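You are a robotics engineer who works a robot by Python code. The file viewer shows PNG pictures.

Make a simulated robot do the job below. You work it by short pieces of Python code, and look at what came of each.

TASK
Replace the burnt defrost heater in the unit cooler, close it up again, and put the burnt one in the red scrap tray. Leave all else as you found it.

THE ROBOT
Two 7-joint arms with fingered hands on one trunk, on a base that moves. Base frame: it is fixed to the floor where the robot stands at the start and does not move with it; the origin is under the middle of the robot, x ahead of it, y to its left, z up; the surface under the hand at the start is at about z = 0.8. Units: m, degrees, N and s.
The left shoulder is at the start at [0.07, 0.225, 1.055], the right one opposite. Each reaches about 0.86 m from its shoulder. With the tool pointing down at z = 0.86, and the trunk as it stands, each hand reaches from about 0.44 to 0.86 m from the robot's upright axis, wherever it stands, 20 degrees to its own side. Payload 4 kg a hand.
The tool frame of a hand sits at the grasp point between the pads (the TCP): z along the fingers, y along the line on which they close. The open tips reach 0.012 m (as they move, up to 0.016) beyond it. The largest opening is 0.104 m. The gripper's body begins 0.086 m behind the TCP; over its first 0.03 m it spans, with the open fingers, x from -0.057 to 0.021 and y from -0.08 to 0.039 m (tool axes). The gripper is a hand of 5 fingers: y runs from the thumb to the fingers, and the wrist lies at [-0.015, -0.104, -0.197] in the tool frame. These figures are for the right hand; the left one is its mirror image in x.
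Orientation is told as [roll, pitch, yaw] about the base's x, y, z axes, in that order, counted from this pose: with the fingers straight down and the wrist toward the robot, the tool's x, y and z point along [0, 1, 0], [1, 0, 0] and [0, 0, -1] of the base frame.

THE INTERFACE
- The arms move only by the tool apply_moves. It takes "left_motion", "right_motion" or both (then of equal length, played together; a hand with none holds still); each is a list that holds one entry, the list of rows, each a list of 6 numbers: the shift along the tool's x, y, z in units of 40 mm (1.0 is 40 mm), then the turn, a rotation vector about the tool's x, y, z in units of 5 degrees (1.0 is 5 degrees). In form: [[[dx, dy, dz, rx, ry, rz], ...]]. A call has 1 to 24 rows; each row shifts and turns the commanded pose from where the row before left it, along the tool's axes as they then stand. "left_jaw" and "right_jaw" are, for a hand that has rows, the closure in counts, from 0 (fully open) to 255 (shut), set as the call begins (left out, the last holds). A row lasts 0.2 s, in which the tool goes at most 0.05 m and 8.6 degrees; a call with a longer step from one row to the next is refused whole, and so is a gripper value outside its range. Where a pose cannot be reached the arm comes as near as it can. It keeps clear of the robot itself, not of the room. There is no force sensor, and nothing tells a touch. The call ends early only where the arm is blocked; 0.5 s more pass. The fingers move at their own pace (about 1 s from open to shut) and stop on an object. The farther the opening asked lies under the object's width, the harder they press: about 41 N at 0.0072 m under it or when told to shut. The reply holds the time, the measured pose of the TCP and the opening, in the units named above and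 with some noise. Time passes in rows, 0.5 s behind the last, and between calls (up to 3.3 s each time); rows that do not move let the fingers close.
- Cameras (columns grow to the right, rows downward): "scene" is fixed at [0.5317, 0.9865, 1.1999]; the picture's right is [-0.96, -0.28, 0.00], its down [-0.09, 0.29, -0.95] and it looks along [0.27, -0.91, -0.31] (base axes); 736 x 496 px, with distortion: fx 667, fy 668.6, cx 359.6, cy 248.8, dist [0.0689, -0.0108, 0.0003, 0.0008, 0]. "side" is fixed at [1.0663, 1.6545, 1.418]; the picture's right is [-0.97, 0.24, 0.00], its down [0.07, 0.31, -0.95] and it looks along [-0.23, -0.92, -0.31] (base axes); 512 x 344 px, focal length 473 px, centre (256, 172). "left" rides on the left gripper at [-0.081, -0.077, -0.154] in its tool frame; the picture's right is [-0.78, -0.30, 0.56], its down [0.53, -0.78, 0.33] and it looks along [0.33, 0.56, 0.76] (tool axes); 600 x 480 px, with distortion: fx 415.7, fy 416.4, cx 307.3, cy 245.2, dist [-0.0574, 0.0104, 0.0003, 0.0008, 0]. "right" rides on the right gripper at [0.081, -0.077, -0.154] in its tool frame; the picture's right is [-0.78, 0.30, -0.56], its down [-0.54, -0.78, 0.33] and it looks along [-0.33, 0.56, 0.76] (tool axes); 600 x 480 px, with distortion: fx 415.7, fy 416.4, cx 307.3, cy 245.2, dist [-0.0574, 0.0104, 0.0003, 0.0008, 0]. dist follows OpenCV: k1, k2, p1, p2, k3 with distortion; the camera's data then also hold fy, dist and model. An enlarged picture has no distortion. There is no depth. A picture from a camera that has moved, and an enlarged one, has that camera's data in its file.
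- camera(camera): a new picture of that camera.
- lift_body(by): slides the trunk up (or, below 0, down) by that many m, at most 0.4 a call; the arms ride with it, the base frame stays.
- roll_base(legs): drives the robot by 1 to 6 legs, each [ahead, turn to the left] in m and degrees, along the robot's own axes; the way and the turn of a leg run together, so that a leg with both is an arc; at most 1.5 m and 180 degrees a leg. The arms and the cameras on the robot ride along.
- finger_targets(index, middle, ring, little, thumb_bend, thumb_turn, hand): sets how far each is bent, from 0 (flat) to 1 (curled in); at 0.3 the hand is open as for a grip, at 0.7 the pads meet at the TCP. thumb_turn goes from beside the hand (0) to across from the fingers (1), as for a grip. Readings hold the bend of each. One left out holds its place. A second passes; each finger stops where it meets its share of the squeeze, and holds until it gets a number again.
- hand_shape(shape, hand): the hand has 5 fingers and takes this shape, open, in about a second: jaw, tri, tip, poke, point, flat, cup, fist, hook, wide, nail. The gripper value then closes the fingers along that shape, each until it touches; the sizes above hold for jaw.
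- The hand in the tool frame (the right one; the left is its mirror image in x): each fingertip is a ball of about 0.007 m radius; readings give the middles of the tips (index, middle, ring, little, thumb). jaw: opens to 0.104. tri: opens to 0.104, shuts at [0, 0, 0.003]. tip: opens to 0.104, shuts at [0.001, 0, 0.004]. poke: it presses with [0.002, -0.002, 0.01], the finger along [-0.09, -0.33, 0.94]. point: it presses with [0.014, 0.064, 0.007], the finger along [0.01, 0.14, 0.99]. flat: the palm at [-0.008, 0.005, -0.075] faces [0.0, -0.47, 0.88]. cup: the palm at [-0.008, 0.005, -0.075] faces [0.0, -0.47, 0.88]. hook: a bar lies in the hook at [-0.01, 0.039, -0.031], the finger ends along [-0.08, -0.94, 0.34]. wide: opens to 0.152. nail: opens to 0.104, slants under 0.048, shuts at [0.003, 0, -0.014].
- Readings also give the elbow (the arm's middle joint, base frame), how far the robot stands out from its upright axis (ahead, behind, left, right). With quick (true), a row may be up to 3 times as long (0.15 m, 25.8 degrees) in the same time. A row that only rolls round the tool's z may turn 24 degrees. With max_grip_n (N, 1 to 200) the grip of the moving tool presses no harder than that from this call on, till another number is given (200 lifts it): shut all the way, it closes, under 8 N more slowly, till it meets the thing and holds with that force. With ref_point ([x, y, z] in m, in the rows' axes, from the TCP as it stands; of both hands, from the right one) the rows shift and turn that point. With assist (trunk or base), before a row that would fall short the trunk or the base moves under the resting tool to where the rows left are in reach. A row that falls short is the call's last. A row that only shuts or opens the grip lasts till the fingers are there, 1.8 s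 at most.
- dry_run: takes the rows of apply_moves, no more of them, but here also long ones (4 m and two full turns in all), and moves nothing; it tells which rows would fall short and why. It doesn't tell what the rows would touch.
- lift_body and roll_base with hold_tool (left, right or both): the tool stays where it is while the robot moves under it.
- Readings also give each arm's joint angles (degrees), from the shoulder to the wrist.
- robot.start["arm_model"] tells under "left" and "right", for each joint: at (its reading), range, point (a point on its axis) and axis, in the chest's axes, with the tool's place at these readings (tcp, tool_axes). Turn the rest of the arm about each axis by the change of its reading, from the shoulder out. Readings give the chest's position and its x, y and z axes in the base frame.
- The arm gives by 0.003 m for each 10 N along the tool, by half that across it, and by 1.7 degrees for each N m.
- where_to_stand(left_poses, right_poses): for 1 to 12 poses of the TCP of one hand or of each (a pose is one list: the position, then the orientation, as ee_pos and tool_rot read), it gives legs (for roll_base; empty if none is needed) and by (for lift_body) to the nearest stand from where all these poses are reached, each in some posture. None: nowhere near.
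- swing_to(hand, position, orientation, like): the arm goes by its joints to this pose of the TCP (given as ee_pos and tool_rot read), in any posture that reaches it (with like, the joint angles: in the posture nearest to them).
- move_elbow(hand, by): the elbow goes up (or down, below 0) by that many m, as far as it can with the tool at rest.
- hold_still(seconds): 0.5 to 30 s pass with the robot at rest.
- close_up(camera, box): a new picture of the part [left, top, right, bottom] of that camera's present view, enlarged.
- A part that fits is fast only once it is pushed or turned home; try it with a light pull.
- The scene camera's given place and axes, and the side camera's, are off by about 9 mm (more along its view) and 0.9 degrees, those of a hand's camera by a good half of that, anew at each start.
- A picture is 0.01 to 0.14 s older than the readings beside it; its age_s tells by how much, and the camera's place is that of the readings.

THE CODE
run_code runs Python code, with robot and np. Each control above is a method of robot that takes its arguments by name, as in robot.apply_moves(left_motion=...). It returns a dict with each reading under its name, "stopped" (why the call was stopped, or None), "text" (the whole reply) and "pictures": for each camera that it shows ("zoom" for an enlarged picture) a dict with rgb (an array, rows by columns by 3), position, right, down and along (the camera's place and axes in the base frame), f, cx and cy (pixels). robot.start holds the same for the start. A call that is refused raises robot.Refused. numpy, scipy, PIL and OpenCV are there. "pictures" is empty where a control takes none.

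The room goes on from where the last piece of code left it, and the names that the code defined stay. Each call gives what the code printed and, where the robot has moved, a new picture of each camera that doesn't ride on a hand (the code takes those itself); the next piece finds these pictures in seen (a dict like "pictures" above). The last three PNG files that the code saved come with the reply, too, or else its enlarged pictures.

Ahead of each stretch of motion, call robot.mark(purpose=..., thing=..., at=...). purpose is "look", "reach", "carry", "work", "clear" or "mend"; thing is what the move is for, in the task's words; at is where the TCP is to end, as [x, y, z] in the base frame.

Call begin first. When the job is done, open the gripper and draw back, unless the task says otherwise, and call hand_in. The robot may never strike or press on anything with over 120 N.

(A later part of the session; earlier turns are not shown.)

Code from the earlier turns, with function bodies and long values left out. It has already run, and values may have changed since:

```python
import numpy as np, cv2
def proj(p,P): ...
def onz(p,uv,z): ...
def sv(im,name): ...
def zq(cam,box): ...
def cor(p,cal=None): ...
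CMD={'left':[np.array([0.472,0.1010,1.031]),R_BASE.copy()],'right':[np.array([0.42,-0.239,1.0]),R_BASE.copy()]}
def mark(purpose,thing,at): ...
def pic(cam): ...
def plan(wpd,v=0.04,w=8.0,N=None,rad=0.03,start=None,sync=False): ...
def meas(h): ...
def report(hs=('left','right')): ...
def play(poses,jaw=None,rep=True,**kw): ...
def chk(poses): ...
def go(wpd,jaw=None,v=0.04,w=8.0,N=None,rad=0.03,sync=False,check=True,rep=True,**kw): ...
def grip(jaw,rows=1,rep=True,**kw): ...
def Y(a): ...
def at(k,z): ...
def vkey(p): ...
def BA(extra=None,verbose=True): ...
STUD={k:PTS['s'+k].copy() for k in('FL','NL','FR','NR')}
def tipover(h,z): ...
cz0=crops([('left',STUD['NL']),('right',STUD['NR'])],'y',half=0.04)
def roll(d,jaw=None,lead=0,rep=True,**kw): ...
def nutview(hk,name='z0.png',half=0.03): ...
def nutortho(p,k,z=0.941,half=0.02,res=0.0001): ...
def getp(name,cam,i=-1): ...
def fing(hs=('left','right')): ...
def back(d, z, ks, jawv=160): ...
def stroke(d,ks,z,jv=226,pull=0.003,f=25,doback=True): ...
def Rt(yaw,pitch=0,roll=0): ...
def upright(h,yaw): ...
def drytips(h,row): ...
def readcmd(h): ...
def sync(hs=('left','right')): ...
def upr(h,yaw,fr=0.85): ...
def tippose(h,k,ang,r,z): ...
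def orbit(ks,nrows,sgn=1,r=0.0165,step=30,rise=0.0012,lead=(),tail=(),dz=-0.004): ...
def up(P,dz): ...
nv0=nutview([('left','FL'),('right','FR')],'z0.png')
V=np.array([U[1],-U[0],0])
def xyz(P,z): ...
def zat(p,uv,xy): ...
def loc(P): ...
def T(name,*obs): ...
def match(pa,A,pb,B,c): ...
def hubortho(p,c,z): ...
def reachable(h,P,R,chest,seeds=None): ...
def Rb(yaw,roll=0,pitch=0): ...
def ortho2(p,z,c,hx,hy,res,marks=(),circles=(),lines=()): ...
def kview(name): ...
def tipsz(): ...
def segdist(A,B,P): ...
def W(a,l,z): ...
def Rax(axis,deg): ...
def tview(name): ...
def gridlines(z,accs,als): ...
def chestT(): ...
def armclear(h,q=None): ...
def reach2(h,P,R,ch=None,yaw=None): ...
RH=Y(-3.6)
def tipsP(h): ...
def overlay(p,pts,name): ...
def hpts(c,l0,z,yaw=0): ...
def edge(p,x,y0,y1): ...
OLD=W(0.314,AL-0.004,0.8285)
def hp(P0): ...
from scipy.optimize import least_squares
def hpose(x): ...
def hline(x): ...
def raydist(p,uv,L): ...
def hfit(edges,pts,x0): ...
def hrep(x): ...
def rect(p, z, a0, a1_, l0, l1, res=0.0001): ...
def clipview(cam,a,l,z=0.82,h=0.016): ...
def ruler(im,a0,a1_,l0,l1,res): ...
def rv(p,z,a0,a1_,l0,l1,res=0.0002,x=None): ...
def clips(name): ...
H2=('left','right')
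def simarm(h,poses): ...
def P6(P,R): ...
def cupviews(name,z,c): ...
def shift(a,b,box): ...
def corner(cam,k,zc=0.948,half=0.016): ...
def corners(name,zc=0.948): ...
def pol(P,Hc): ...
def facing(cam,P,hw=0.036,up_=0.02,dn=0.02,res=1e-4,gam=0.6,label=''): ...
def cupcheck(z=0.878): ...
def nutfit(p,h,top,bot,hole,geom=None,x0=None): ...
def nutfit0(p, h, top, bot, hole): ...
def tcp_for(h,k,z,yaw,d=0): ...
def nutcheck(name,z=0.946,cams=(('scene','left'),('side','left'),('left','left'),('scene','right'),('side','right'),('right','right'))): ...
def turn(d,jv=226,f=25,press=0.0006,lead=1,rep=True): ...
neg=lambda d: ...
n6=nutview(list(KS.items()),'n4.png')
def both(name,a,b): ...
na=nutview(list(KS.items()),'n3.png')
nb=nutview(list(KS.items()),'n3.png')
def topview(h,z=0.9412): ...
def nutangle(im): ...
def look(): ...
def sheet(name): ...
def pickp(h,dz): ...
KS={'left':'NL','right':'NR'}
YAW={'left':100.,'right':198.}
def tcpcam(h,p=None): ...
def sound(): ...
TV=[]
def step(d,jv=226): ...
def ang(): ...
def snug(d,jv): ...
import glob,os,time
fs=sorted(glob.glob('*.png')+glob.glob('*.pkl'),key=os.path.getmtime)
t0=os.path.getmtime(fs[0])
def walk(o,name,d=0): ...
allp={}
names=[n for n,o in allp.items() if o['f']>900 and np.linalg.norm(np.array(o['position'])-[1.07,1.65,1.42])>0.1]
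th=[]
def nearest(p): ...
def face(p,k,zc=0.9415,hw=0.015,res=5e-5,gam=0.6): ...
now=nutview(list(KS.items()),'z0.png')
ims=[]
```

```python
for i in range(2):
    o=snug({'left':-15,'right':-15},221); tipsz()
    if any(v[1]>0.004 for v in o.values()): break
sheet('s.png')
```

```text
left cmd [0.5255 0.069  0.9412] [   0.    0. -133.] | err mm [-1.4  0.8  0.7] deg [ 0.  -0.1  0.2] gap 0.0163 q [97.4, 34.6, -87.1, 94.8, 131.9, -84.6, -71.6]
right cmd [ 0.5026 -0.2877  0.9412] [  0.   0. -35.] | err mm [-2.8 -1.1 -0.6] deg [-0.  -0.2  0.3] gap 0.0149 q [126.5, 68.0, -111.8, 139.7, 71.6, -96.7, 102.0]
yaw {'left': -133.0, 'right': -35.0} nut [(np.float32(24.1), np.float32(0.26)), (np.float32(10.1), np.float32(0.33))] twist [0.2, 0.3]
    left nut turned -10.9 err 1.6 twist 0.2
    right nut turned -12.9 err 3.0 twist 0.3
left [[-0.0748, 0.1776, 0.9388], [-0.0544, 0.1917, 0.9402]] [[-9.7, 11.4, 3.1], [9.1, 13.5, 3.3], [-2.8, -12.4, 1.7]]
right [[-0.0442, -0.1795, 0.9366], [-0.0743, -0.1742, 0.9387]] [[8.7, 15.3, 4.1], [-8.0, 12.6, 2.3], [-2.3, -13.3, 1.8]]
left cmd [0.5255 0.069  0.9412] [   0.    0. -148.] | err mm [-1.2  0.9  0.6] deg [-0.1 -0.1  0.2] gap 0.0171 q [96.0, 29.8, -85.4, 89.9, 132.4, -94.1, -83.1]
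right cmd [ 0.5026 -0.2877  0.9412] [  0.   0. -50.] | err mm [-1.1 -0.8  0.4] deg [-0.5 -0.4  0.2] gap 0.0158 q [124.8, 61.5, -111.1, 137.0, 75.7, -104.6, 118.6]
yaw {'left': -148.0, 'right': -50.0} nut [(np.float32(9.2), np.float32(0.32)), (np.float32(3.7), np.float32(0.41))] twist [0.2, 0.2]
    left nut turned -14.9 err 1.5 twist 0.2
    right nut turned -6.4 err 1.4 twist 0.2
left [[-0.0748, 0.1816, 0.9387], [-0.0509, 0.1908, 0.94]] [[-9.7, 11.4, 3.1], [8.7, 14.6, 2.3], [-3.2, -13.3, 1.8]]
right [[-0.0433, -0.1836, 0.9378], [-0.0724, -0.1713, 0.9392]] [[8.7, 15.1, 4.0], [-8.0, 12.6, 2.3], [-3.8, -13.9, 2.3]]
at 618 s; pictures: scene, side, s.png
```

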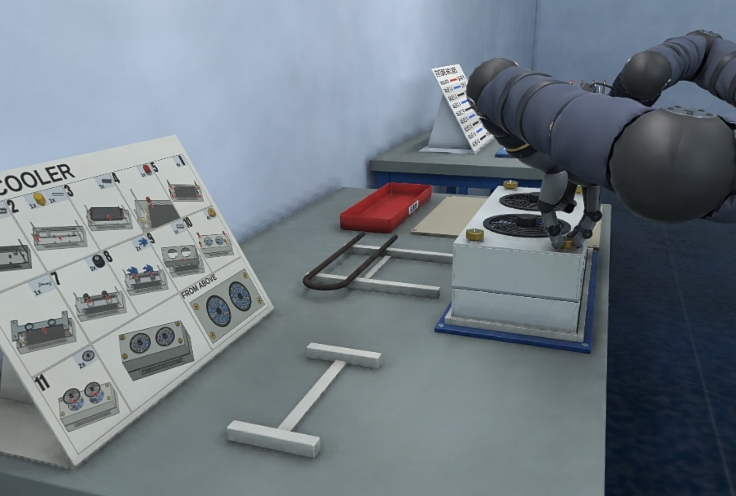

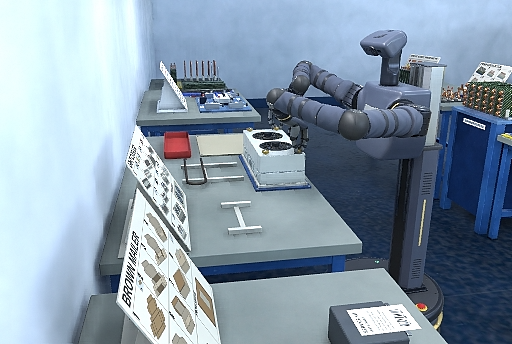

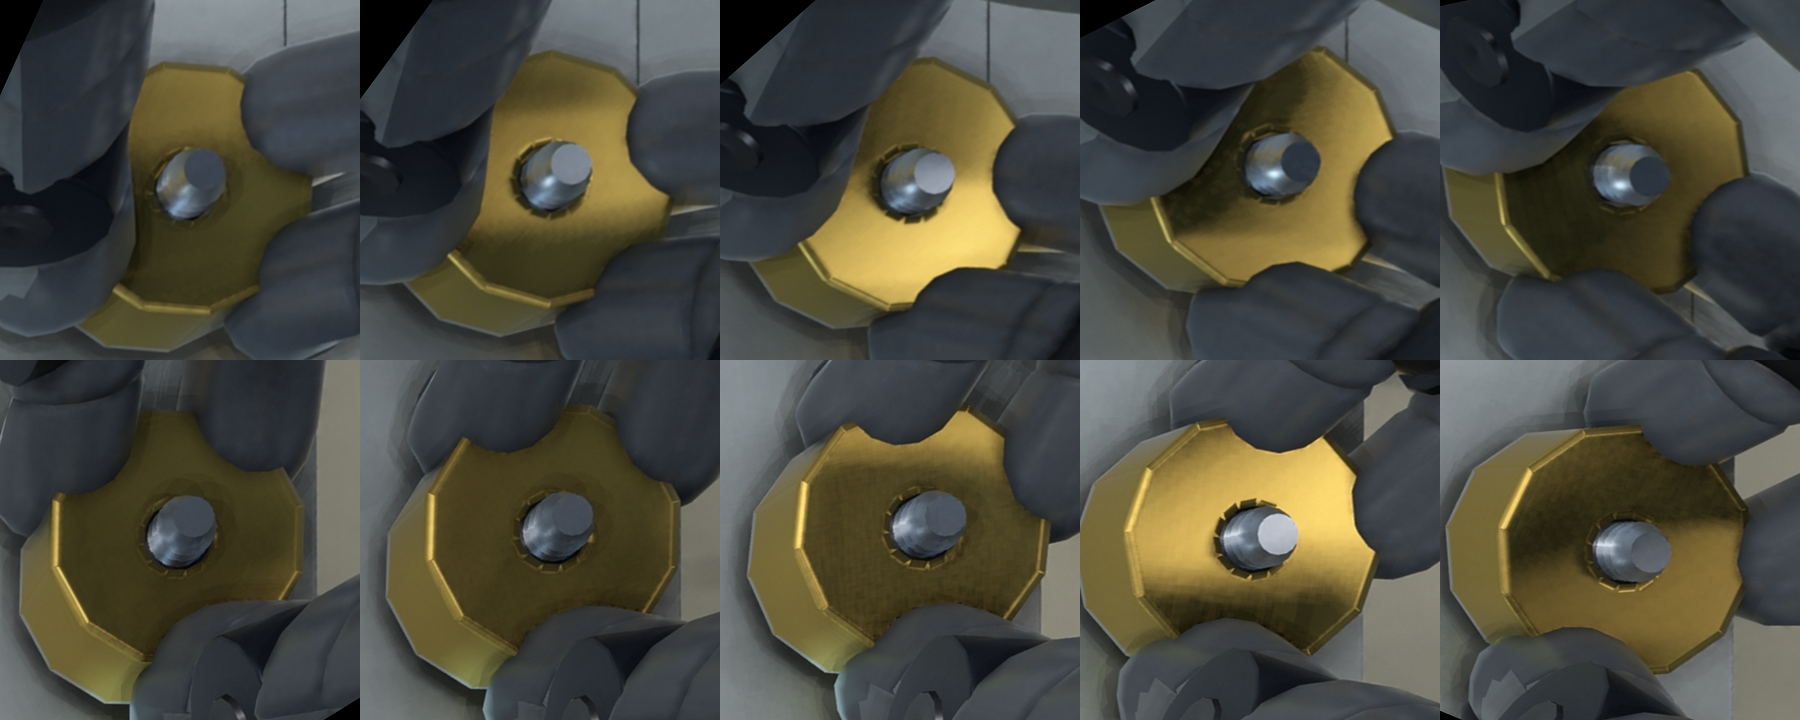

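```python
from scipy.ndimage import map_coordinates, gaussian_filter
def edgefit(img,c,P,Nn,w=0.0007,sign=0):
    # P: 3D points, Nn: outward 3D normals; returns px positions of the strongest edge and px normals
    u=proj(c,P); un=proj(c,P+Nn*1e-4)-u; sc=np.linalg.norm(un,axis=1)/1e-4
    return u,un/np.linalg.norm(un,axis=1)[:,None],sc
def prof(img,u,n,L):
    t=np.arange(-L,L+.01,0.25); X=u[:,None,:]+t[None,:,None]*n[:,None,:]
    return t,np.stack([map_coordinates(img[...,k],[X[...,1],X[...,0]],order=1,mode='nearest') for k in range(img.shape[2])],-1)
def outline(x,y,th,zt,R,T_,cpos):
    ang_=np.radians(th+30*np.arange(13)); Vx=np.c_[x+R*np.cos(ang_),y+R*np.sin(ang_)]; P=[];Tn=[];far=[]
    for i in range(12):
        m=(Vx[i]+Vx[i+1])/2; nrm=m-[x,y]; nrm/=np.linalg.norm(nrm); d=cpos[:2]-m; d/=np.linalg.norm(d); f=nrm@d<0
        for s in np.linspace(0.15,0.85,8):
            P.append(np.r_[Vx[i]*(1-s)+Vx[i+1]*s,zt if f else zt-T_]); Tn.append(np.r_[Vx[i+1]-Vx[i],0]); far.append((f,abs(nrm@d)))
    return np.array(P),np.array(Tn),np.array(far)
def depth(p,k,show=None,R=0.01295,T_=0.0095):
    c=cor(p); img=np.asarray(p['rgb']).astype(float); s=c['f']/np.linalg.norm(STUD[k]-c['position'])/1000  # px per mm
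    g=np.stack([gaussian_filter(img[...,j],0.06*s) for j in range(3)],-1); chroma=((g[...,0]-g[...,2])/(g.sum(-1)+30))[...,None]
    q=loc(at(k,0.9412)); 
    # start: centre of the steel blob
    t=rect(p,0.9425,q[0]-0.007,q[0]+0.007,q[1]-0.007,q[1]+0.007,0.0001).astype(float); m=((t[...,0]-t[...,2])/(t.sum(-1)+30)<0.02).astype(np.uint8)
    m=cv2.morphologyEx(m,cv2.MORPH_OPEN,np.ones((9,9),np.uint8)); n_,lab,st_,cen=cv2.connectedComponentsWithStats(m); j=1+np.argmin(np.linalg.norm(cen[1:]-70,axis=1)); X0=W(q[0]+0.007-cen[j][1]*1e-4,q[1]+0.007-cen[j][0]*1e-4,0.944)
    # flat tip: search then refine
    a=np.radians(np.arange(0,360,7.5)); E=np.c_[np.cos(a),np.sin(a),0*a]; lg=np.log(g.mean(-1)+5)
    def sc(x,y,r):
        P=np.array([x,y,0.944]); i=proj(c,P+E*(r-1e-4)); o=proj(c,P+E*(r+1e-4))
        return np.mean(np.minimum(np.abs(map_coordinates(lg,[i[:,1],i[:,0]],order=1)-map_coordinates(lg,[o[:,1],o[:,0]],order=1)),0.12))
    best=max(((sc(X0[0]+dx,X0[1]+dy,0.00195),X0[0]+dx,X0[1]+dy) for dx in np.arange(-12,13)*1e-4 for dy in np.arange(-12,13)*1e-4))
    xs=np.array([best[1],best[2],0.00195])
    for it in range(2):
        u=proj(c,np.r_[xs[:2],0.944]+E*xs[2]); tn=np.roll(u,-1,0)-np.roll(u,1,0); n=np.c_[tn[:,1],-tn[:,0]]; n/=np.linalg.norm(n,axis=1)[:,None]
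        t,pr=prof(lg[...,None],u,n,0.2*s); gr=np.abs(np.gradient(pr[...,0],axis=1)); ix=gr.argmax(1); ok=(ix>0)&(ix<len(t)-1)&(gr.max(1)>0.25*np.median(gr.max(1))); ue=u+t[ix][:,None]*n
        xs=least_squares(lambda v:(((proj(c,np.r_[v[:2]/1e3,0.944]+E*v[2]/1e3)-ue)*n).sum(1))[ok],xs*1e3,loss='soft_l1',f_scale=0.3).x/1e3
    uf=ue[ok]
    # nut outline
    d=c['position'][:2]-xs[:2]; d/=np.linalg.norm(d); lat=np.array([-d[1],d[0]])
    def mod(v): return outline(*(xs[:2]+lat*v[0]/1e3),v[1],v[2]/1e3,v[3]/1e3,T_,c['position'])
    def edges(v,L):
        P,Tn,far=mod(v); u=proj(c,P); tn=proj(c,P+Tn*0.01)-u; n=np.c_[tn[:,1],-tn[:,0]]; n/=np.linalg.norm(n,axis=1)[:,None]
        n*=np.sign(((u-u.mean(0))*n).sum(1))[:,None]; t,pr=prof(chroma,u,n,L*s); gr=-np.gradient(pr[...,0],axis=1); ix=gr.argmax(1)
        ok=(ix>0)&(ix<len(t)-1)&(pr[:,0,0]-pr[:,-1,0]>0.06)&(far[:,1]>0.15); return u,n,u+t[ix][:,None]*n,ok,far
    def cost(v):
        u,n,ue,ok,far=edges(v,0.6); r=np.abs(((u-ue)*n).sum(1)); return -np.sum(np.exp(-(r[ok]/(0.2*s))**2))
    v=min(([0,th,zt,R*1e3] for th in np.arange(0,30,3.) for zt in (940.2,940.7,941.2)),key=cost); v=np.array(v)
    for it in range(3):
        u,n,ue,ok,far=edges(v,0.5)
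        def res(w):
            P,_,f2=mod(w); return np.r_[(((proj(c,P)-ue)*n).sum(1))[ok&(f2[:,0]==far[:,0])|False] if False else (((proj(c,np.c_[P[:,:2],np.where(far[:,0]>0,w[2]/1e3,w[2]/1e3-T_)])-ue)*n).sum(1))[ok],(w[3]-R*1e3)*5]
        f=least_squares(res,v,loss='cauchy',f_scale=0.5); v=f.x
    r=f.fun[:-1]/s; ff=far[ok,0]>0
    im=img.astype(np.uint8).copy()
    for x in uf: cv2.circle(im,tuple(int(round(i)) for i in x),1,(0,255,0),-1)
    for x in ue[ok]: cv2.circle(im,tuple(int(round(i)) for i in x),1,(255,0,0),-1)
    print('%s stick-out %.3f mm  angle %.1f  lat %.2f R %.2f rflat %.2f | far n%d med %.3f near n%d med %.3f'%(k,944-v[2],(v[1]+3.6+15)%30,v[0],v[3],xs[2]*1e3,ff.sum(),np.median(r[ff]),(~ff).sum(),np.median(r[~ff])))
    return 944-v[2],cv2.resize(im,(600,480))
now2=nutview(list(KS.items()),'z0.png')
ims=[depth(p,nearest(p))[1] for p in [nv0[0],cz0[0],now[0],now2[0],nv0[1],cz0[1],now[1],now2[1]]]
sv(np.vstack([np.hstack(ims[:4]),np.hstack(ims[4:])]),'cmp.png')
```

```text
FL stick-out 2.967 mm  angle 14.8  lat -0.03 R 12.61 rflat 1.97 | far n48 med -0.005 near n40 med -0.005
NL stick-out 3.350 mm  angle 20.0  lat -0.07 R 12.51 rflat 1.95 | far n48 med -0.005 near n22 med 0.025
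NL stick-out 3.301 mm  angle 5.1  lat -0.19 R 12.63 rflat 2.00 | far n25 med 0.005 near n20 med -0.003
NL stick-out 4.050 mm  angle 8.9  lat -0.10 R 13.13 rflat 1.96 | far n25 med 0.001 near n1 med 0.461
FR stick-out 3.041 mm  angle 15.0  lat -0.00 R 12.63 rflat 1.99 | far n40 med -0.003 near n40 med -0.010
NR stick-out 3.221 mm  angle 20.1  lat 0.08 R 12.73 rflat 1.98 | far n48 med -0.019 near n40 med 0.008
NR stick-out 2.960 mm  angle 24.2  lat -0.08 R 12.94 rflat 2.02 | far n21 med 0.054 near n34 med -0.001
NR stick-out 3.035 mm  angle 4.3  lat -0.02 R 12.68 rflat 1.99 | far n28 med 0.005 near n33 med -0.001
at 618 s; pictures: z0.png
```

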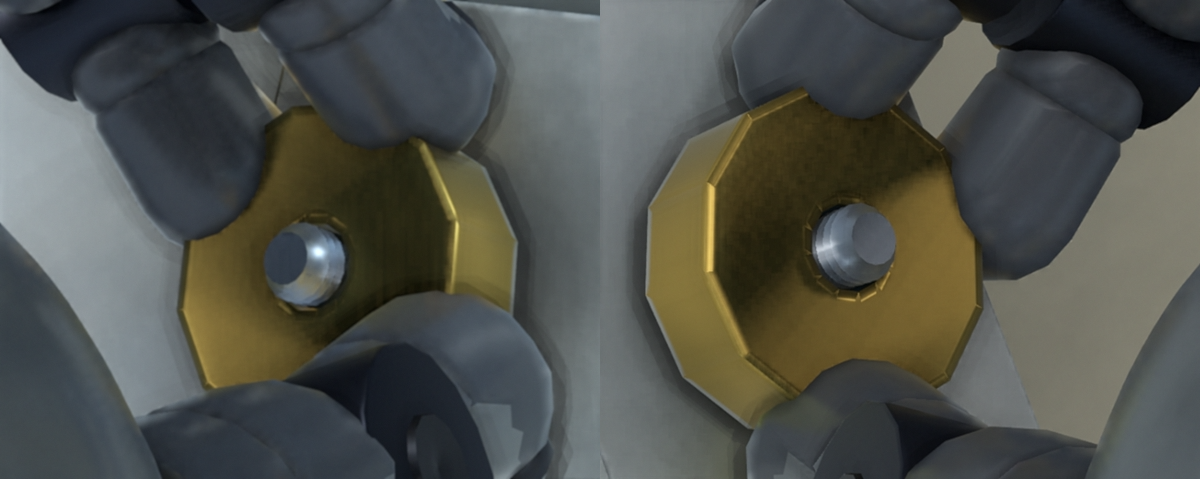

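```python
back({'left':71,'right':71},0.9414,KS,168)
look(); now3=nutview(list(KS.items()),'z0.png')
ims=[depth(p,nearest(p),R=0.01262)[1] for p in [now3[0],now3[1],na[0],na[1],nb[0],nb[1],n6[0],n6[1]]]
sv(np.vstack([np.hstack(ims[:4]),np.hstack(ims[4:])]),'cmp.png')
```

```text
yaw {'left': -77.0, 'right': 21.0} nut [(np.float32(9.9), np.float32(0.49)), (np.float32(5.2), np.float32(0.55))] twist [0.2, 0.2]
NL stick-out 3.081 mm  angle 10.4  lat 0.14 R 12.68 rflat 2.00 | far n48 med -0.005 near n40 med -0.001
NR stick-out 3.246 mm  angle 4.9  lat 0.01 R 12.77 rflat 2.02 | far n40 med -0.062 near n40 med -0.006
FL stick-out 2.516 mm  angle 5.2  lat 0.03 R 12.85 rflat 1.99 | far n34 med 0.099 near n26 med 0.004
FR stick-out 2.717 mm  angle 15.6  lat -0.05 R 12.86 rflat 2.02 | far n34 med 0.004 near n26 med 0.002
FL stick-out 2.940 mm  angle 0.1  lat 0.09 R 12.65 rflat 1.99 | far n32 med -0.002 near n29 med -0.010
FR stick-out 3.042 mm  angle 2.5  lat -0.01 R 12.75 rflat 1.98 | far n26 med 0.001 near n25 med -0.004
FL stick-out 2.214 mm  angle 12.0  lat 0.15 R 12.63 rflat 1.98 | far n48 med -0.015 near n35 med 0.002
FR stick-out 2.342 mm  angle 17.0  lat 0.03 R 12.83 rflat 2.02 | far n40 med -0.005 near n40 med 0.000
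at 620 s; pictures: scene, side, z0.png
```

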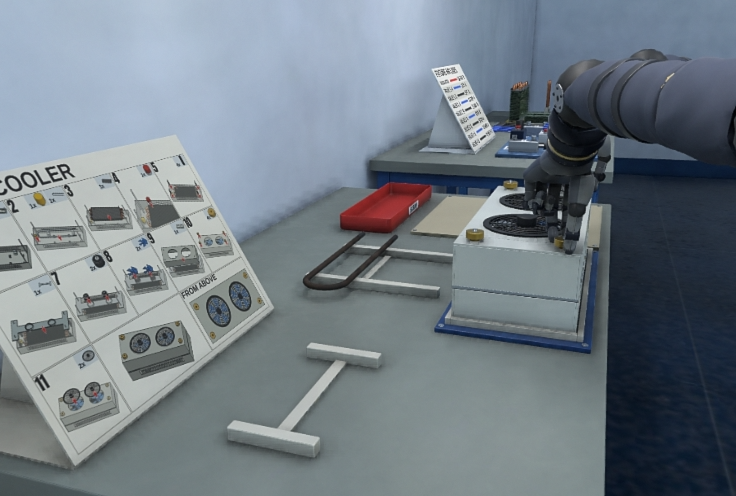

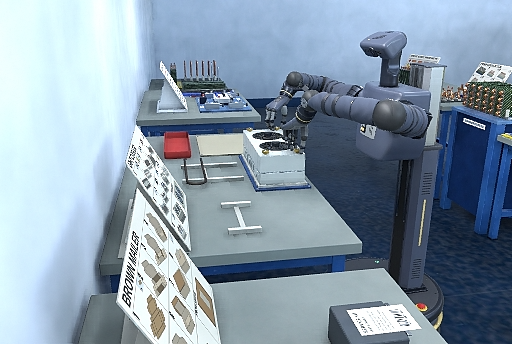

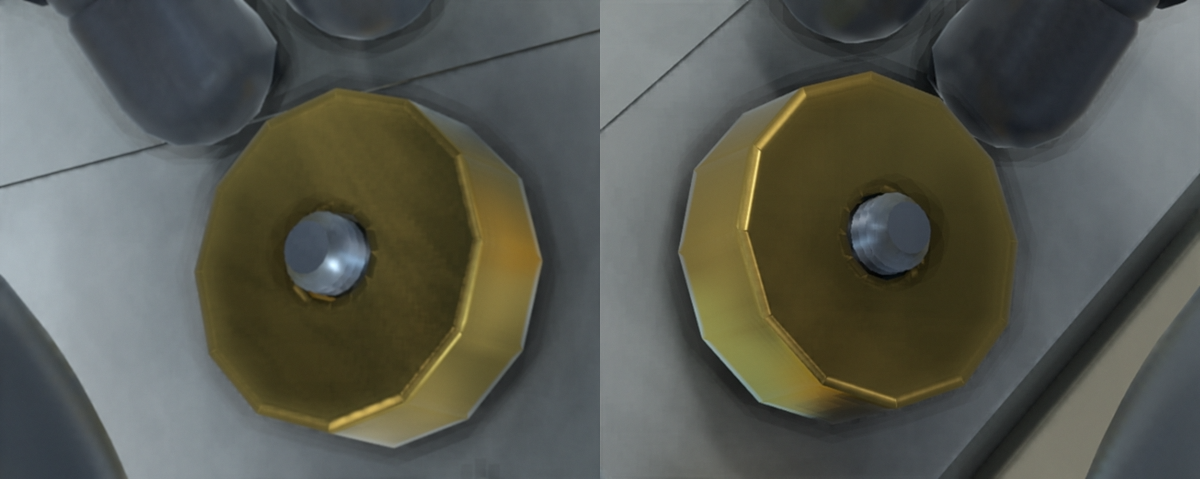

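```python
TV=TV[-1:]
a0=ang(); turn({'left':-15,'right':-15},jv=222,press=0,lead=2); look(); print(a0,ang())
live={'left':0,'right':0}
for i in range(5):
    d={h:-18 for h in H2 if live[h]<2}
    if not d: break
    o=snug(d,222)
    for h,v in o.items():
        live[h]=live[h]+1 if v[0]>-4 else 0
        if v[1]>0.004: live[h]=9
    if max(live.values())>5: break
print(live); tipsz(); sheet('s.png')
```

```text
left cmd [0.5255 0.069  0.9414] [  0.   0. -92.] | err mm [-3.4  0.7 -0.9] deg [-0.1  0.3 -0.3] gap 0.0136 q [106.2, 45.5, -95.9, 111.2, 121.5, -58.9, -32.0]
right cmd [ 0.5026 -0.2877  0.9414] [0. 0. 6.] | err mm [-0.8 -2.7 -0.9] deg [-0.1 -0.3 -0.1] gap 0.0134 q [125.6, 84.4, -108.4, 138.0, 76.9, -74.2, 50.2]
yaw {'left': -92.0, 'right': 6.0} nut [(np.float32(10.2), np.float32(0.37)), (np.float32(3.4), np.float32(0.41))] twist [-0.3, -0.1]
{'left': 9.899999618530273, 'right': 5.199999809265137} {'left': 10.199999809265137, 'right': 3.4000000953674316}
left cmd [0.5255 0.069  0.9414] [   0.    0. -110.] | err mm [-1.9 -0.6  1.2] deg [-0.1  0.1 -0. ] gap 0.0122 q [101.5, 41.2, -91.1, 103.6, 128.3, -69.7, -51.4]
right cmd [ 0.5026 -0.2877  0.9414] [  0.   0. -12.] | err mm [-0.7 -1.8 -0.3] deg [ 0.1 -0.2 -0.2] gap 0.0117 q [124.5, 78.2, -107.4, 140.2, 71.3, -84.5, 74.0]
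yaw {'left': -110.0, 'right': -12.0} nut [(np.float32(9.9), np.float32(0.28)), (np.float32(1.1), np.float32(0.42))] twist [-0.0, -0.2]
    left nut turned -0.3 err 2.0 twist -0.0
    right nut turned -2.3 err 1.9 twist -0.2
left cmd [0.5255 0.069  0.9414] [   0.    0. -128.] | err mm [-0.2  0.4  0.2] deg [-0.4  0.   0.1] gap 0.0114 q [99.1, 36.0, -89.1, 96.3, 132.5, -80.7, -68.5]
right cmd [ 0.5026 -0.2877  0.9414] [  0.   0. -30.] | err mm [-1.8 -2.7 -1.1] deg [-0.  -0.2  0.2] gap 0.0132 q [126.1, 70.4, -110.5, 140.2, 71.0, -94.5, 96.0]
yaw {'left': -128.0, 'right': -30.0} nut [(np.float32(10.8), np.float32(0.24)), (np.float32(2.6), np.float32(0.32))] twist [0.1, 0.2]
    left nut turned 0.9 err 0.4 twist 0.1
    right nut turned 1.5 err 3.2 twist 0.2
{'left': 2, 'right': 2}
left [[-0.0731, 0.1745, 0.9365], [-0.0514, 0.1943, 0.9368]] [[-8.7, 12.6, 5.1], [8.2, 14.3, 3.9], [-1.9, -16.0, 4.7]]
right [[-0.0423, -0.1776, 0.9365], [-0.074, -0.1748, 0.9367]] [[10.8, 15.2, 3.9], [-8.7, 12.2, 4.0], [-0.7, -14.5, 3.5]]
at 624 s; pictures: scene, side, s.png
```

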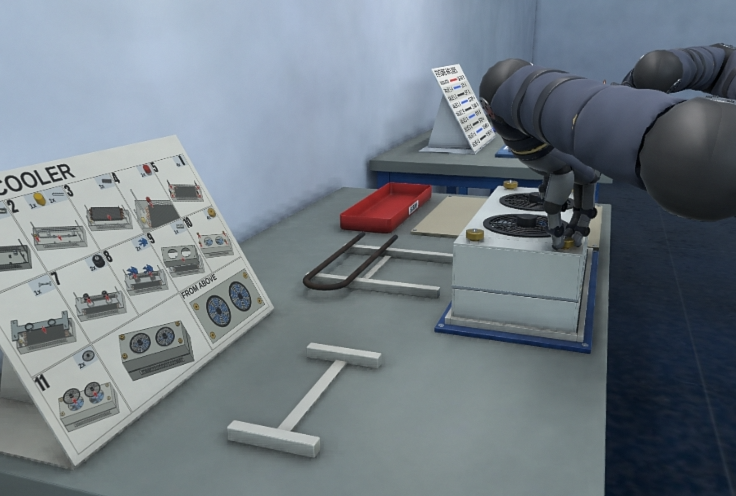

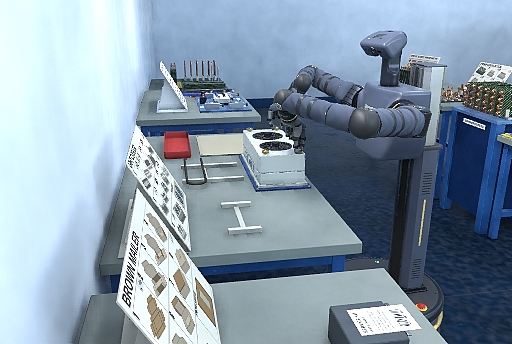

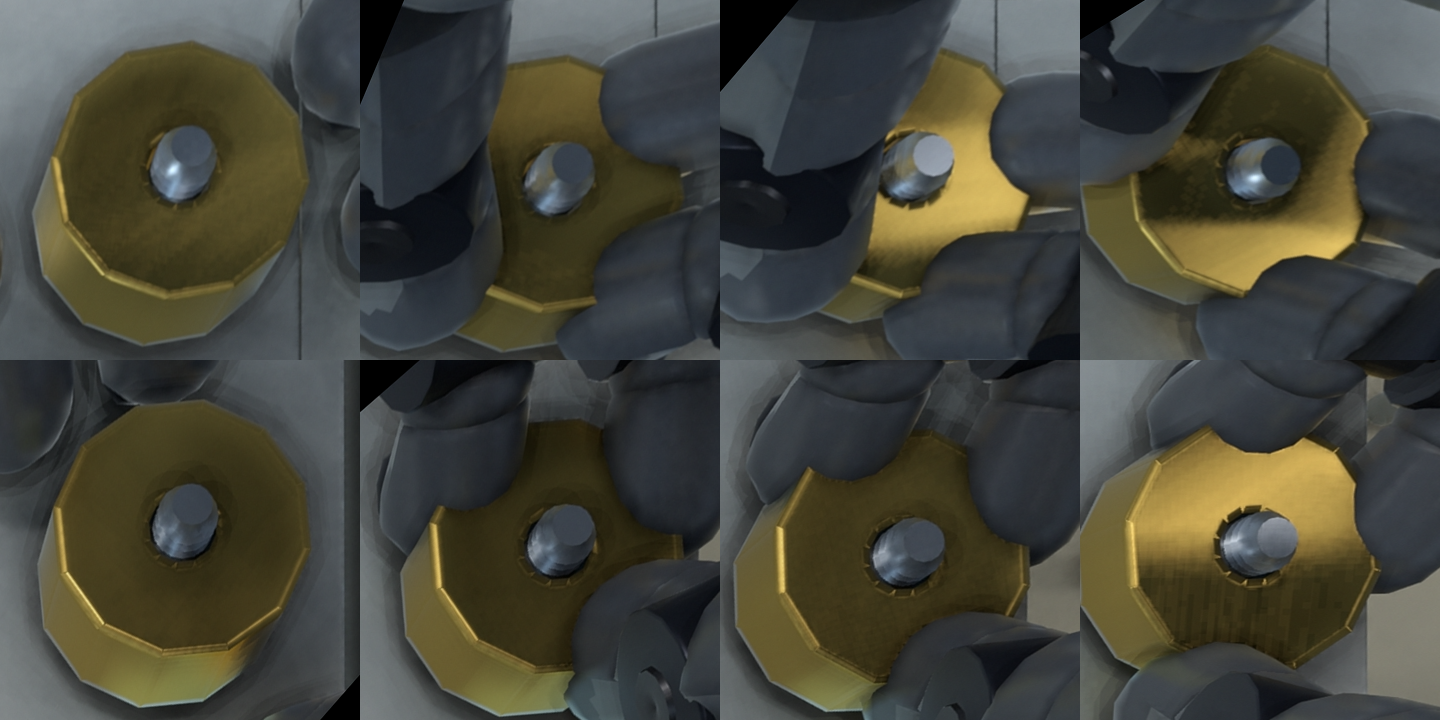

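```python
def zoomon(cam,P,half=0.02):
    p=cor(pic(cam)); uv=proj(p,P)[0]; Hh,Ww=p['rgb'].shape[:2]; d=np.linalg.norm(P-p['position']); w=max(Ww/12.,p['f']*half/d); h_=w*Hh/Ww
    if not(w<uv[0]<Ww-w and h_<uv[1]<Hh-h_): print(cam,'out of view',uv); return None
    return zq(cam,[int(uv[0]-w),int(uv[1]-h_),int(uv[0]+w),int(uv[1]+h_)])
ims=[]
for cam,k in [('left','FL'),('right','FR'),('scene','FL'),('scene','FR'),('right','FL'),('left','FR')]:
    z=zoomon(cam,at(k,0.94))
    if z is not None: ims.append(face(z,k,zc=0.939,hw=0.018,res=6e-5))
while len(ims)%2: ims.append(ims[0]*0)
sv(np.vstack([np.hstack(ims[i:i+2]) for i in range(0,len(ims),2)]),'far.png')
```

```text
left out of view [183.1251 558.7463]
right out of view [-164060.8708  -65170.155 ]
left out of view [ 15.1786 264.2717]
at 624 s; pictures: far.png
```

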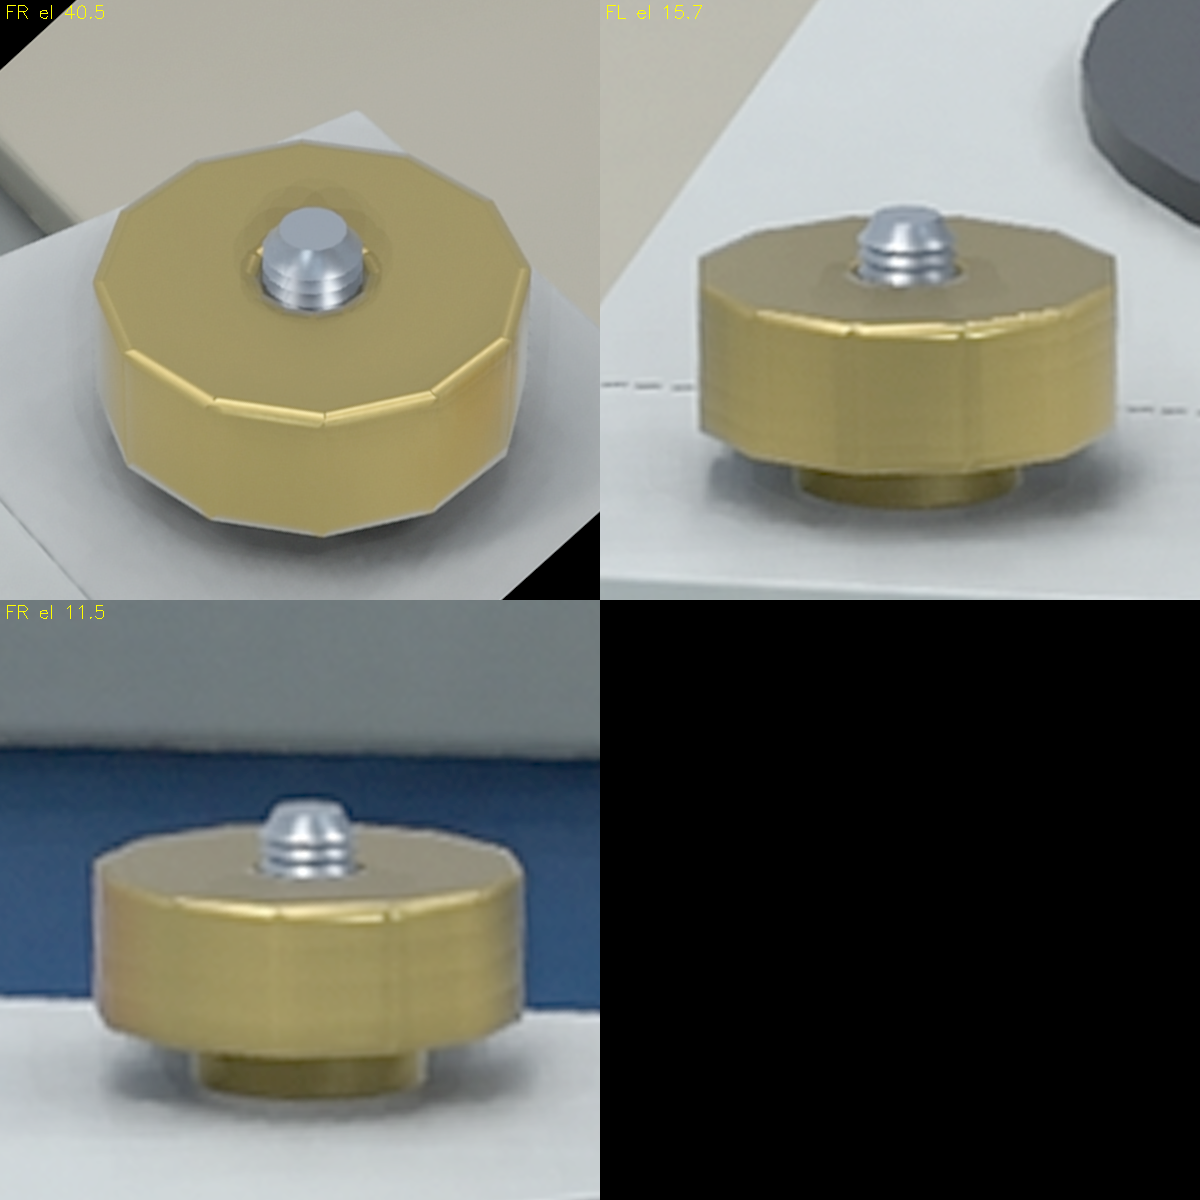

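```python
mark('clear','near cover nuts',at('NR',0.985)+0.03*V)
wp={h:[(at(KS[h],0.975),Y(YAW[h]+15),0.012),(at(KS[h],0.985)+0.035*V,Y(YAW[h]+35))] for h in H2}
poses=plan(wp,v=0.02,w=8); poses={h:[tuple(CMD[h])]*2+poses[h] for h in H2}
assert chk(poses); print(play(poses,{'left':160,'right':160}))
for h in H2: YAW[h]+=35
ZF={}
for cam,k in [('scene','FL'),('scene','FR'),('scene','NL'),('scene','NR'),('left','NL'),('right','NR')]:
    ZF[cam,k]=zoomon(cam,at(k,0.94))
ims=[face(z,k[1],zc=0.939,hw=0.018,res=6e-5) if z is not None else np.zeros((600,600,3),np.uint8) for k,z in ZF.items()]
sv(np.vstack([np.hstack(ims[0::2]),np.hstack(ims[1::2])]),'far.png')
```

```text
left cmd [0.5604 0.0668 0.985 ] [  0.   0. -93.] | err mm [-0.7 -0.5 -0.9] deg [0.  0.  0.1] gap 0.0374 q [108.7, 40.9, -93.5, 100.1, 126.8, -65.5, -36.9]
right cmd [ 0.5375 -0.2899  0.985 ] [0. 0. 5.] | err mm [-0.8  0.4 -2.1] deg [ 0.  -0.1  0.2] gap 0.0386 q [126.7, 77.2, -104.1, 128.7, 82.8, -76.4, 47.8]
True
at 628 s; pictures: scene, side, far.png
```

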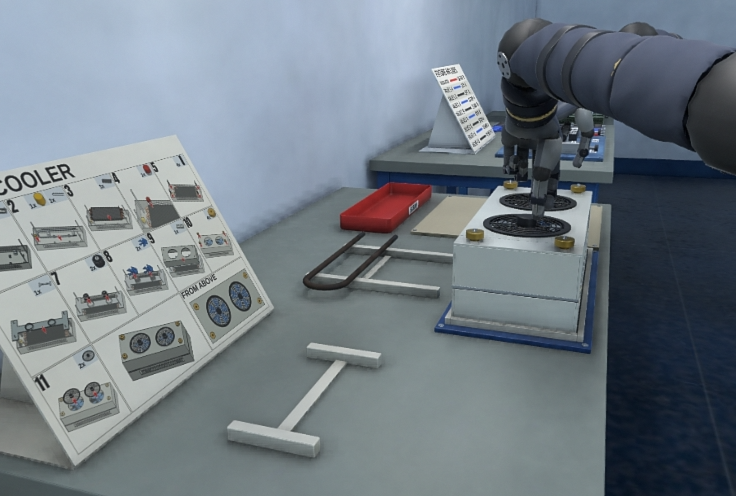

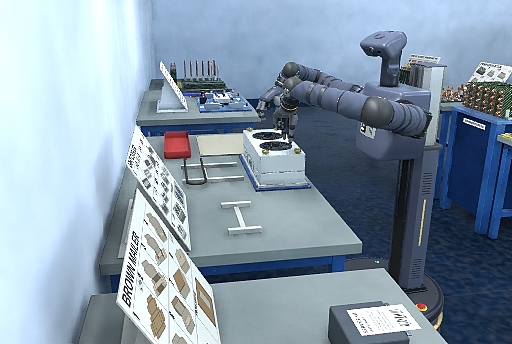

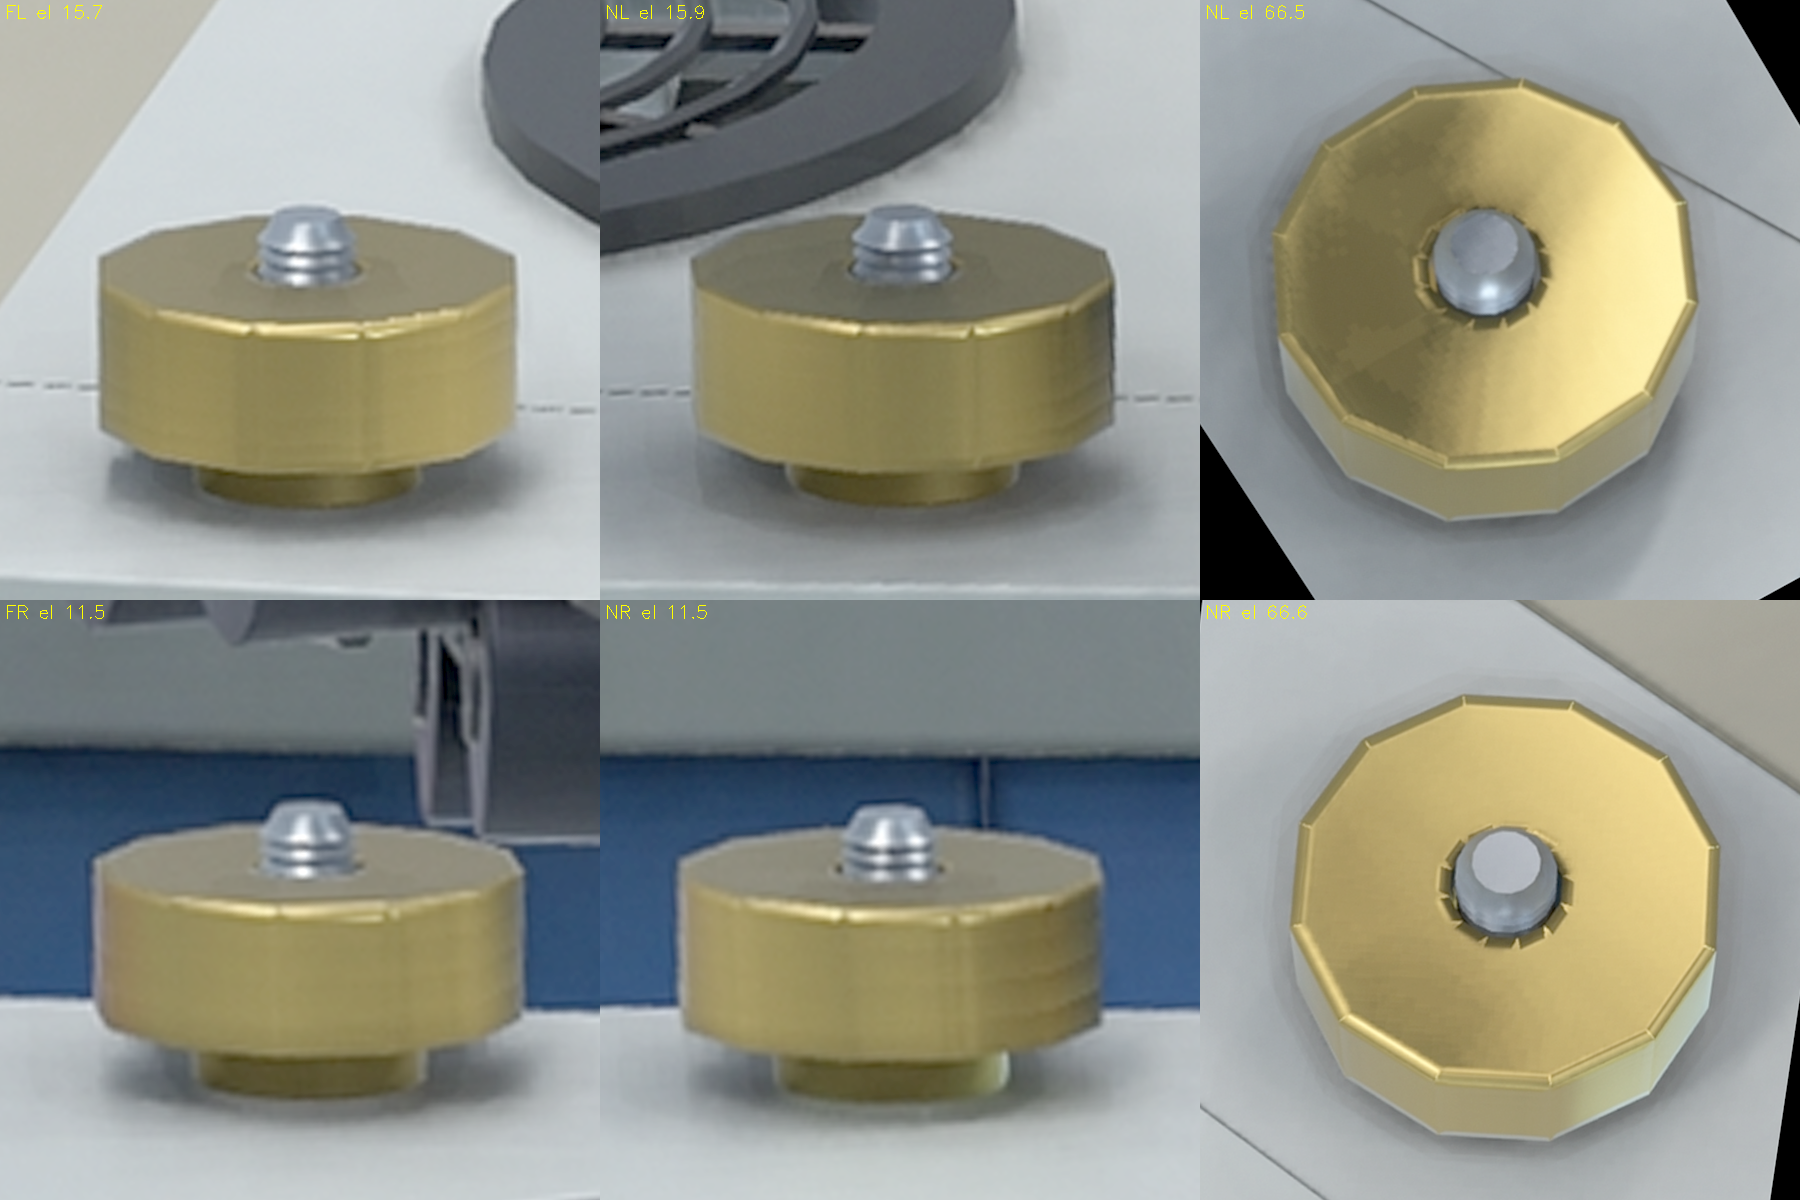

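```python
def avgface(cam,k,n=4):
    return np.mean([face(zoomon(cam,at(k,0.94)),k,zc=0.939,hw=0.018,res=6e-5,gam=1.0).astype(float) for i in range(n)],0)
FA={k:avgface('scene',k) for k in ('FL','NL','FR','NR')}
def sub(prof_,i0,i1,sign):
    g=sign*np.gradient(gaussian_filter(prof_,1.5)); j=i0+np.argmax(g[i0:i1]); a,b,c_=g[j-1:j+2]; return j+0.5*(a-c_)/(a-2*b+c_)
for k,cx in (('FL',308),('NL',302),('FR',308),('NR',289)):
    im=FA[k]; lum=im.mean(-1); ch=(im[...,0]-im[...,2])
    col=lum[:,cx-12:cx+13].mean(1); cc=ch[:,cx-25:cx+26].mean(1)
    tip=sub(col,195,215,-1 if k[1]=='L' else 1)
    foot=sub(cc,490,515,-1); body=sub(lum[:,cx-25:cx+26].mean(1),445,480,-1)
    # the stud's thread grooves
    pr=gaussian_filter(lum[:,cx-30:cx+31].mean(1),1.2); gs=[i+0.5*(pr[i-1]-pr[i+1])/(pr[i-1]-2*pr[i]+pr[i+1]) for i in range(235,278) if pr[i]<pr[i-1] and pr[i]<=pr[i+1]]
    print(k,'tip %.2f foot %.2f body %.2f grooves'%(tip,foot,body),np.round(gs,2),'| tip-foot mm %.3f'%((foot-tip)*0.06),'groove-foot',np.round((foot-np.array(gs))*0.06,3))
for k,z in ZF.items():
    if k[0]!='scene': depth(z,k[1],R=0.01262)
```

```text
FL tip 205.50 foot 507.96 body 472.42 grooves [253.78 269.77] | tip-foot mm 18.148 groove-foot [15.251 14.291]
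NL tip 204.14 foot 506.38 body 471.68 grooves [237.06 252.26 267.16] | tip-foot mm 18.134 groove-foot [16.159 15.247 14.353]
FR tip 201.70 foot 500.11 body 455.94 grooves [246.88 262.86] | tip-foot mm 17.905 groove-foot [15.194 14.235]
NR tip 204.99 foot 503.24 body 460.03 grooves [250.56 266.28] | tip-foot mm 17.895 groove-foot [15.161 14.218]
NL stick-out 3.028 mm  angle 6.9  lat 0.03 R 12.71 rflat 1.99 | far n48 med -0.018 near n38 med 0.001
NR stick-out 3.177 mm  angle 4.4  lat -0.06 R 12.88 rflat 2.01 | far n48 med -0.001 near n36 med 0.004
at 628 s; pictures: 1970_zoom.png, 1972_zoom.png, 1974_zoom.png
```

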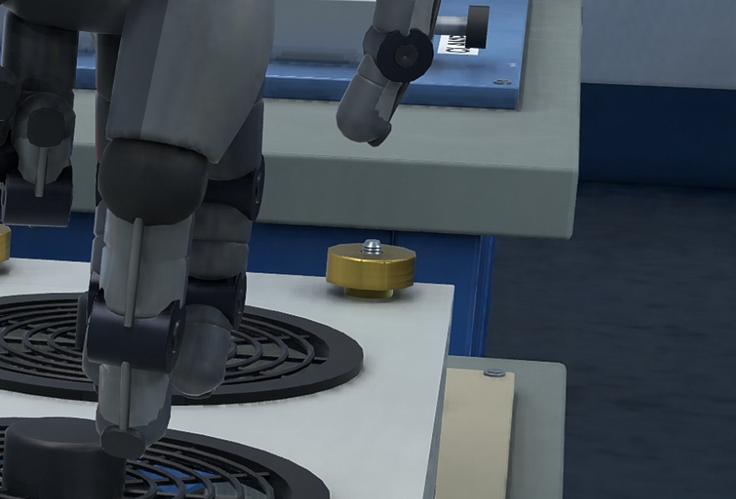

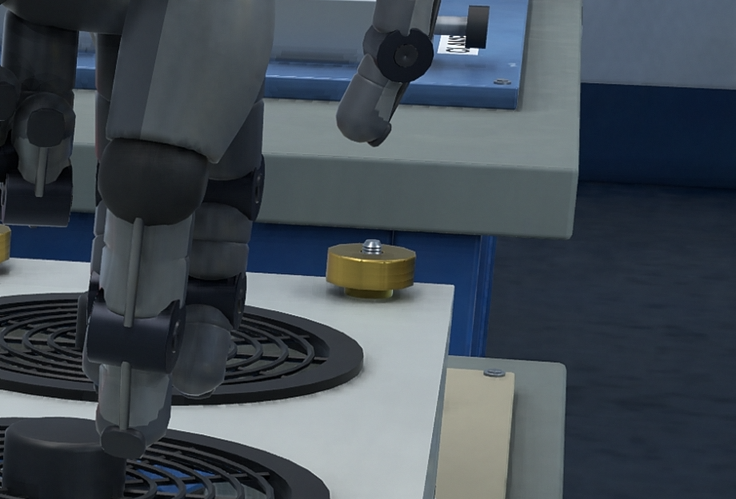

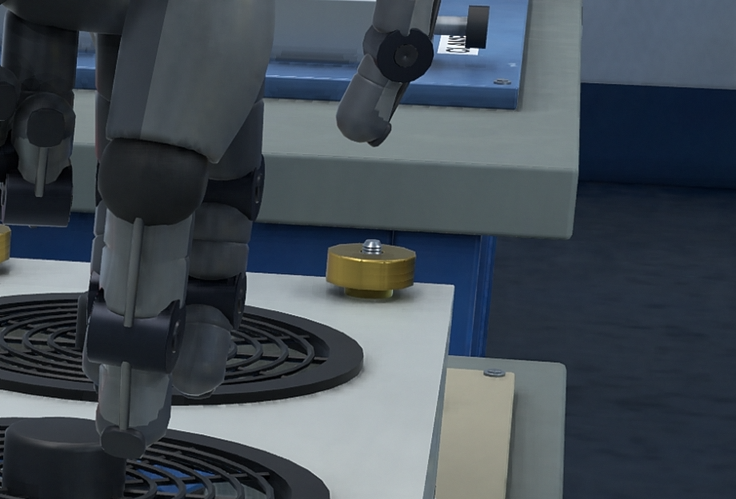

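```python
pr=pic('right'); pl=pic('left'); sv(np.hstack([pl['rgb'],pr['rgb']]).astype(np.uint8),'h.png')
ts=zq('scene',[290,160,470,305]); sv(np.asarray(ts['rgb']).astype(np.uint8),'a.png')
td=zq('side',[140,115,245,195]); sv(np.asarray(td['rgb']).astype(np.uint8),'b.png'); print(ts['rgb'].shape,td['rgb'].shape)
```

```text
(499, 736, 3) (344, 512, 3)
at 628 s; pictures: h.png, a.png, b.png
```

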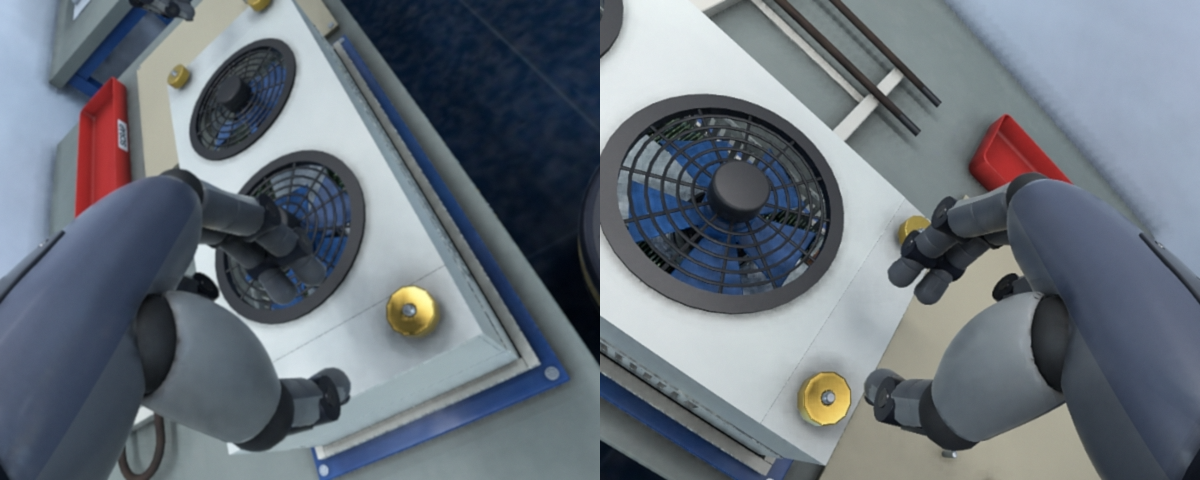

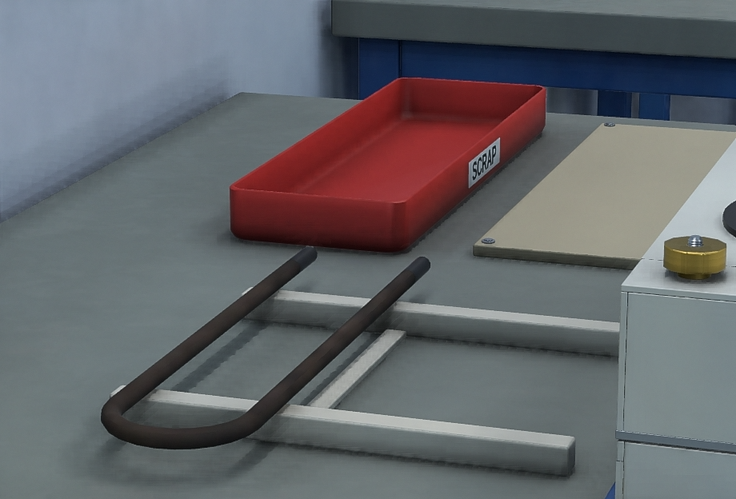

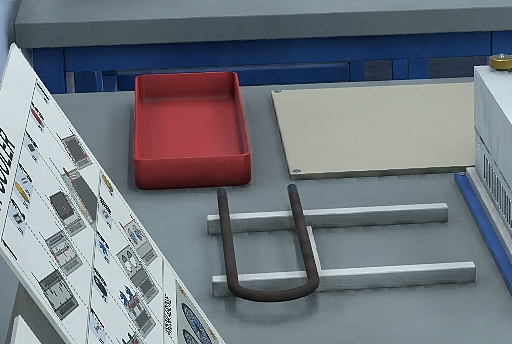

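```python
trr=zq('right',[270,40,500,224]); tll=zq('left',[0,60,200,220])
sv(np.hstack([tll['rgb'],trr['rgb']]).astype(np.uint8),'h.png')
for nm,a,b in [('far+y',(230,187),(133,159)),('near+y',(406,203),(251,154)),('far-y',(400,78),(135,75)),('near-y',(547,87),(236,72))]:
    T(nm,(ts,a),(td,b)); print('   on z=.835',onz(cor(ts),a,0.835),onz(cor(td),b,0.835))
print(onz(cor(ts),(231,237),0.8),onz(cor(ts),(405,253),0.8))
print(OLD,RH)
```

```text
far+y [ 0.9908 -0.3835  0.8335] local [ 0.4342 -0.2428  0.8335] [array([ 0. , -0.3]), array([0. , 0.2])]
   on z=.835 [[ 0.9887 -0.3771  0.835 ]] [[ 0.991  -0.3789  0.835 ]]
near+y [ 0.8715 -0.3688  0.8348] local [ 0.3142 -0.2356  0.8348] [array([ 0.1, -0.8]), array([0. , 0.5])]
   on z=.835 [[ 0.8709 -0.3662  0.835 ]] [[ 0.8714 -0.3697  0.835 ]]
far-y [ 0.9689 -0.7452  0.8337] local [ 0.4351 -0.6051  0.8337] [array([ 0.1, -0.8]), array([-0. ,  0.5])]
   on z=.835 [[ 0.9667 -0.7361  0.835 ]] [[ 0.9689 -0.7426  0.835 ]]
near-y [ 0.8503 -0.7303  0.835 ] local [ 0.3158 -0.5977  0.835 ] [array([-0.,  0.]), array([ 0., -0.])]
   on z=.835 [[ 0.8503 -0.7302  0.835 ]] [[ 0.8504 -0.7302  0.835 ]]
[[ 0.9909 -0.384   0.8   ]] [[ 0.8738 -0.3759  0.8   ]]
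[ 0.8867 -0.1237  0.8285] [[ 0.0628  0.998   0.    ]
 [ 0.998  -0.0628  0.    ]
 [ 0.      0.     -1.    ]]
at 628 s; pictures: h.png
```

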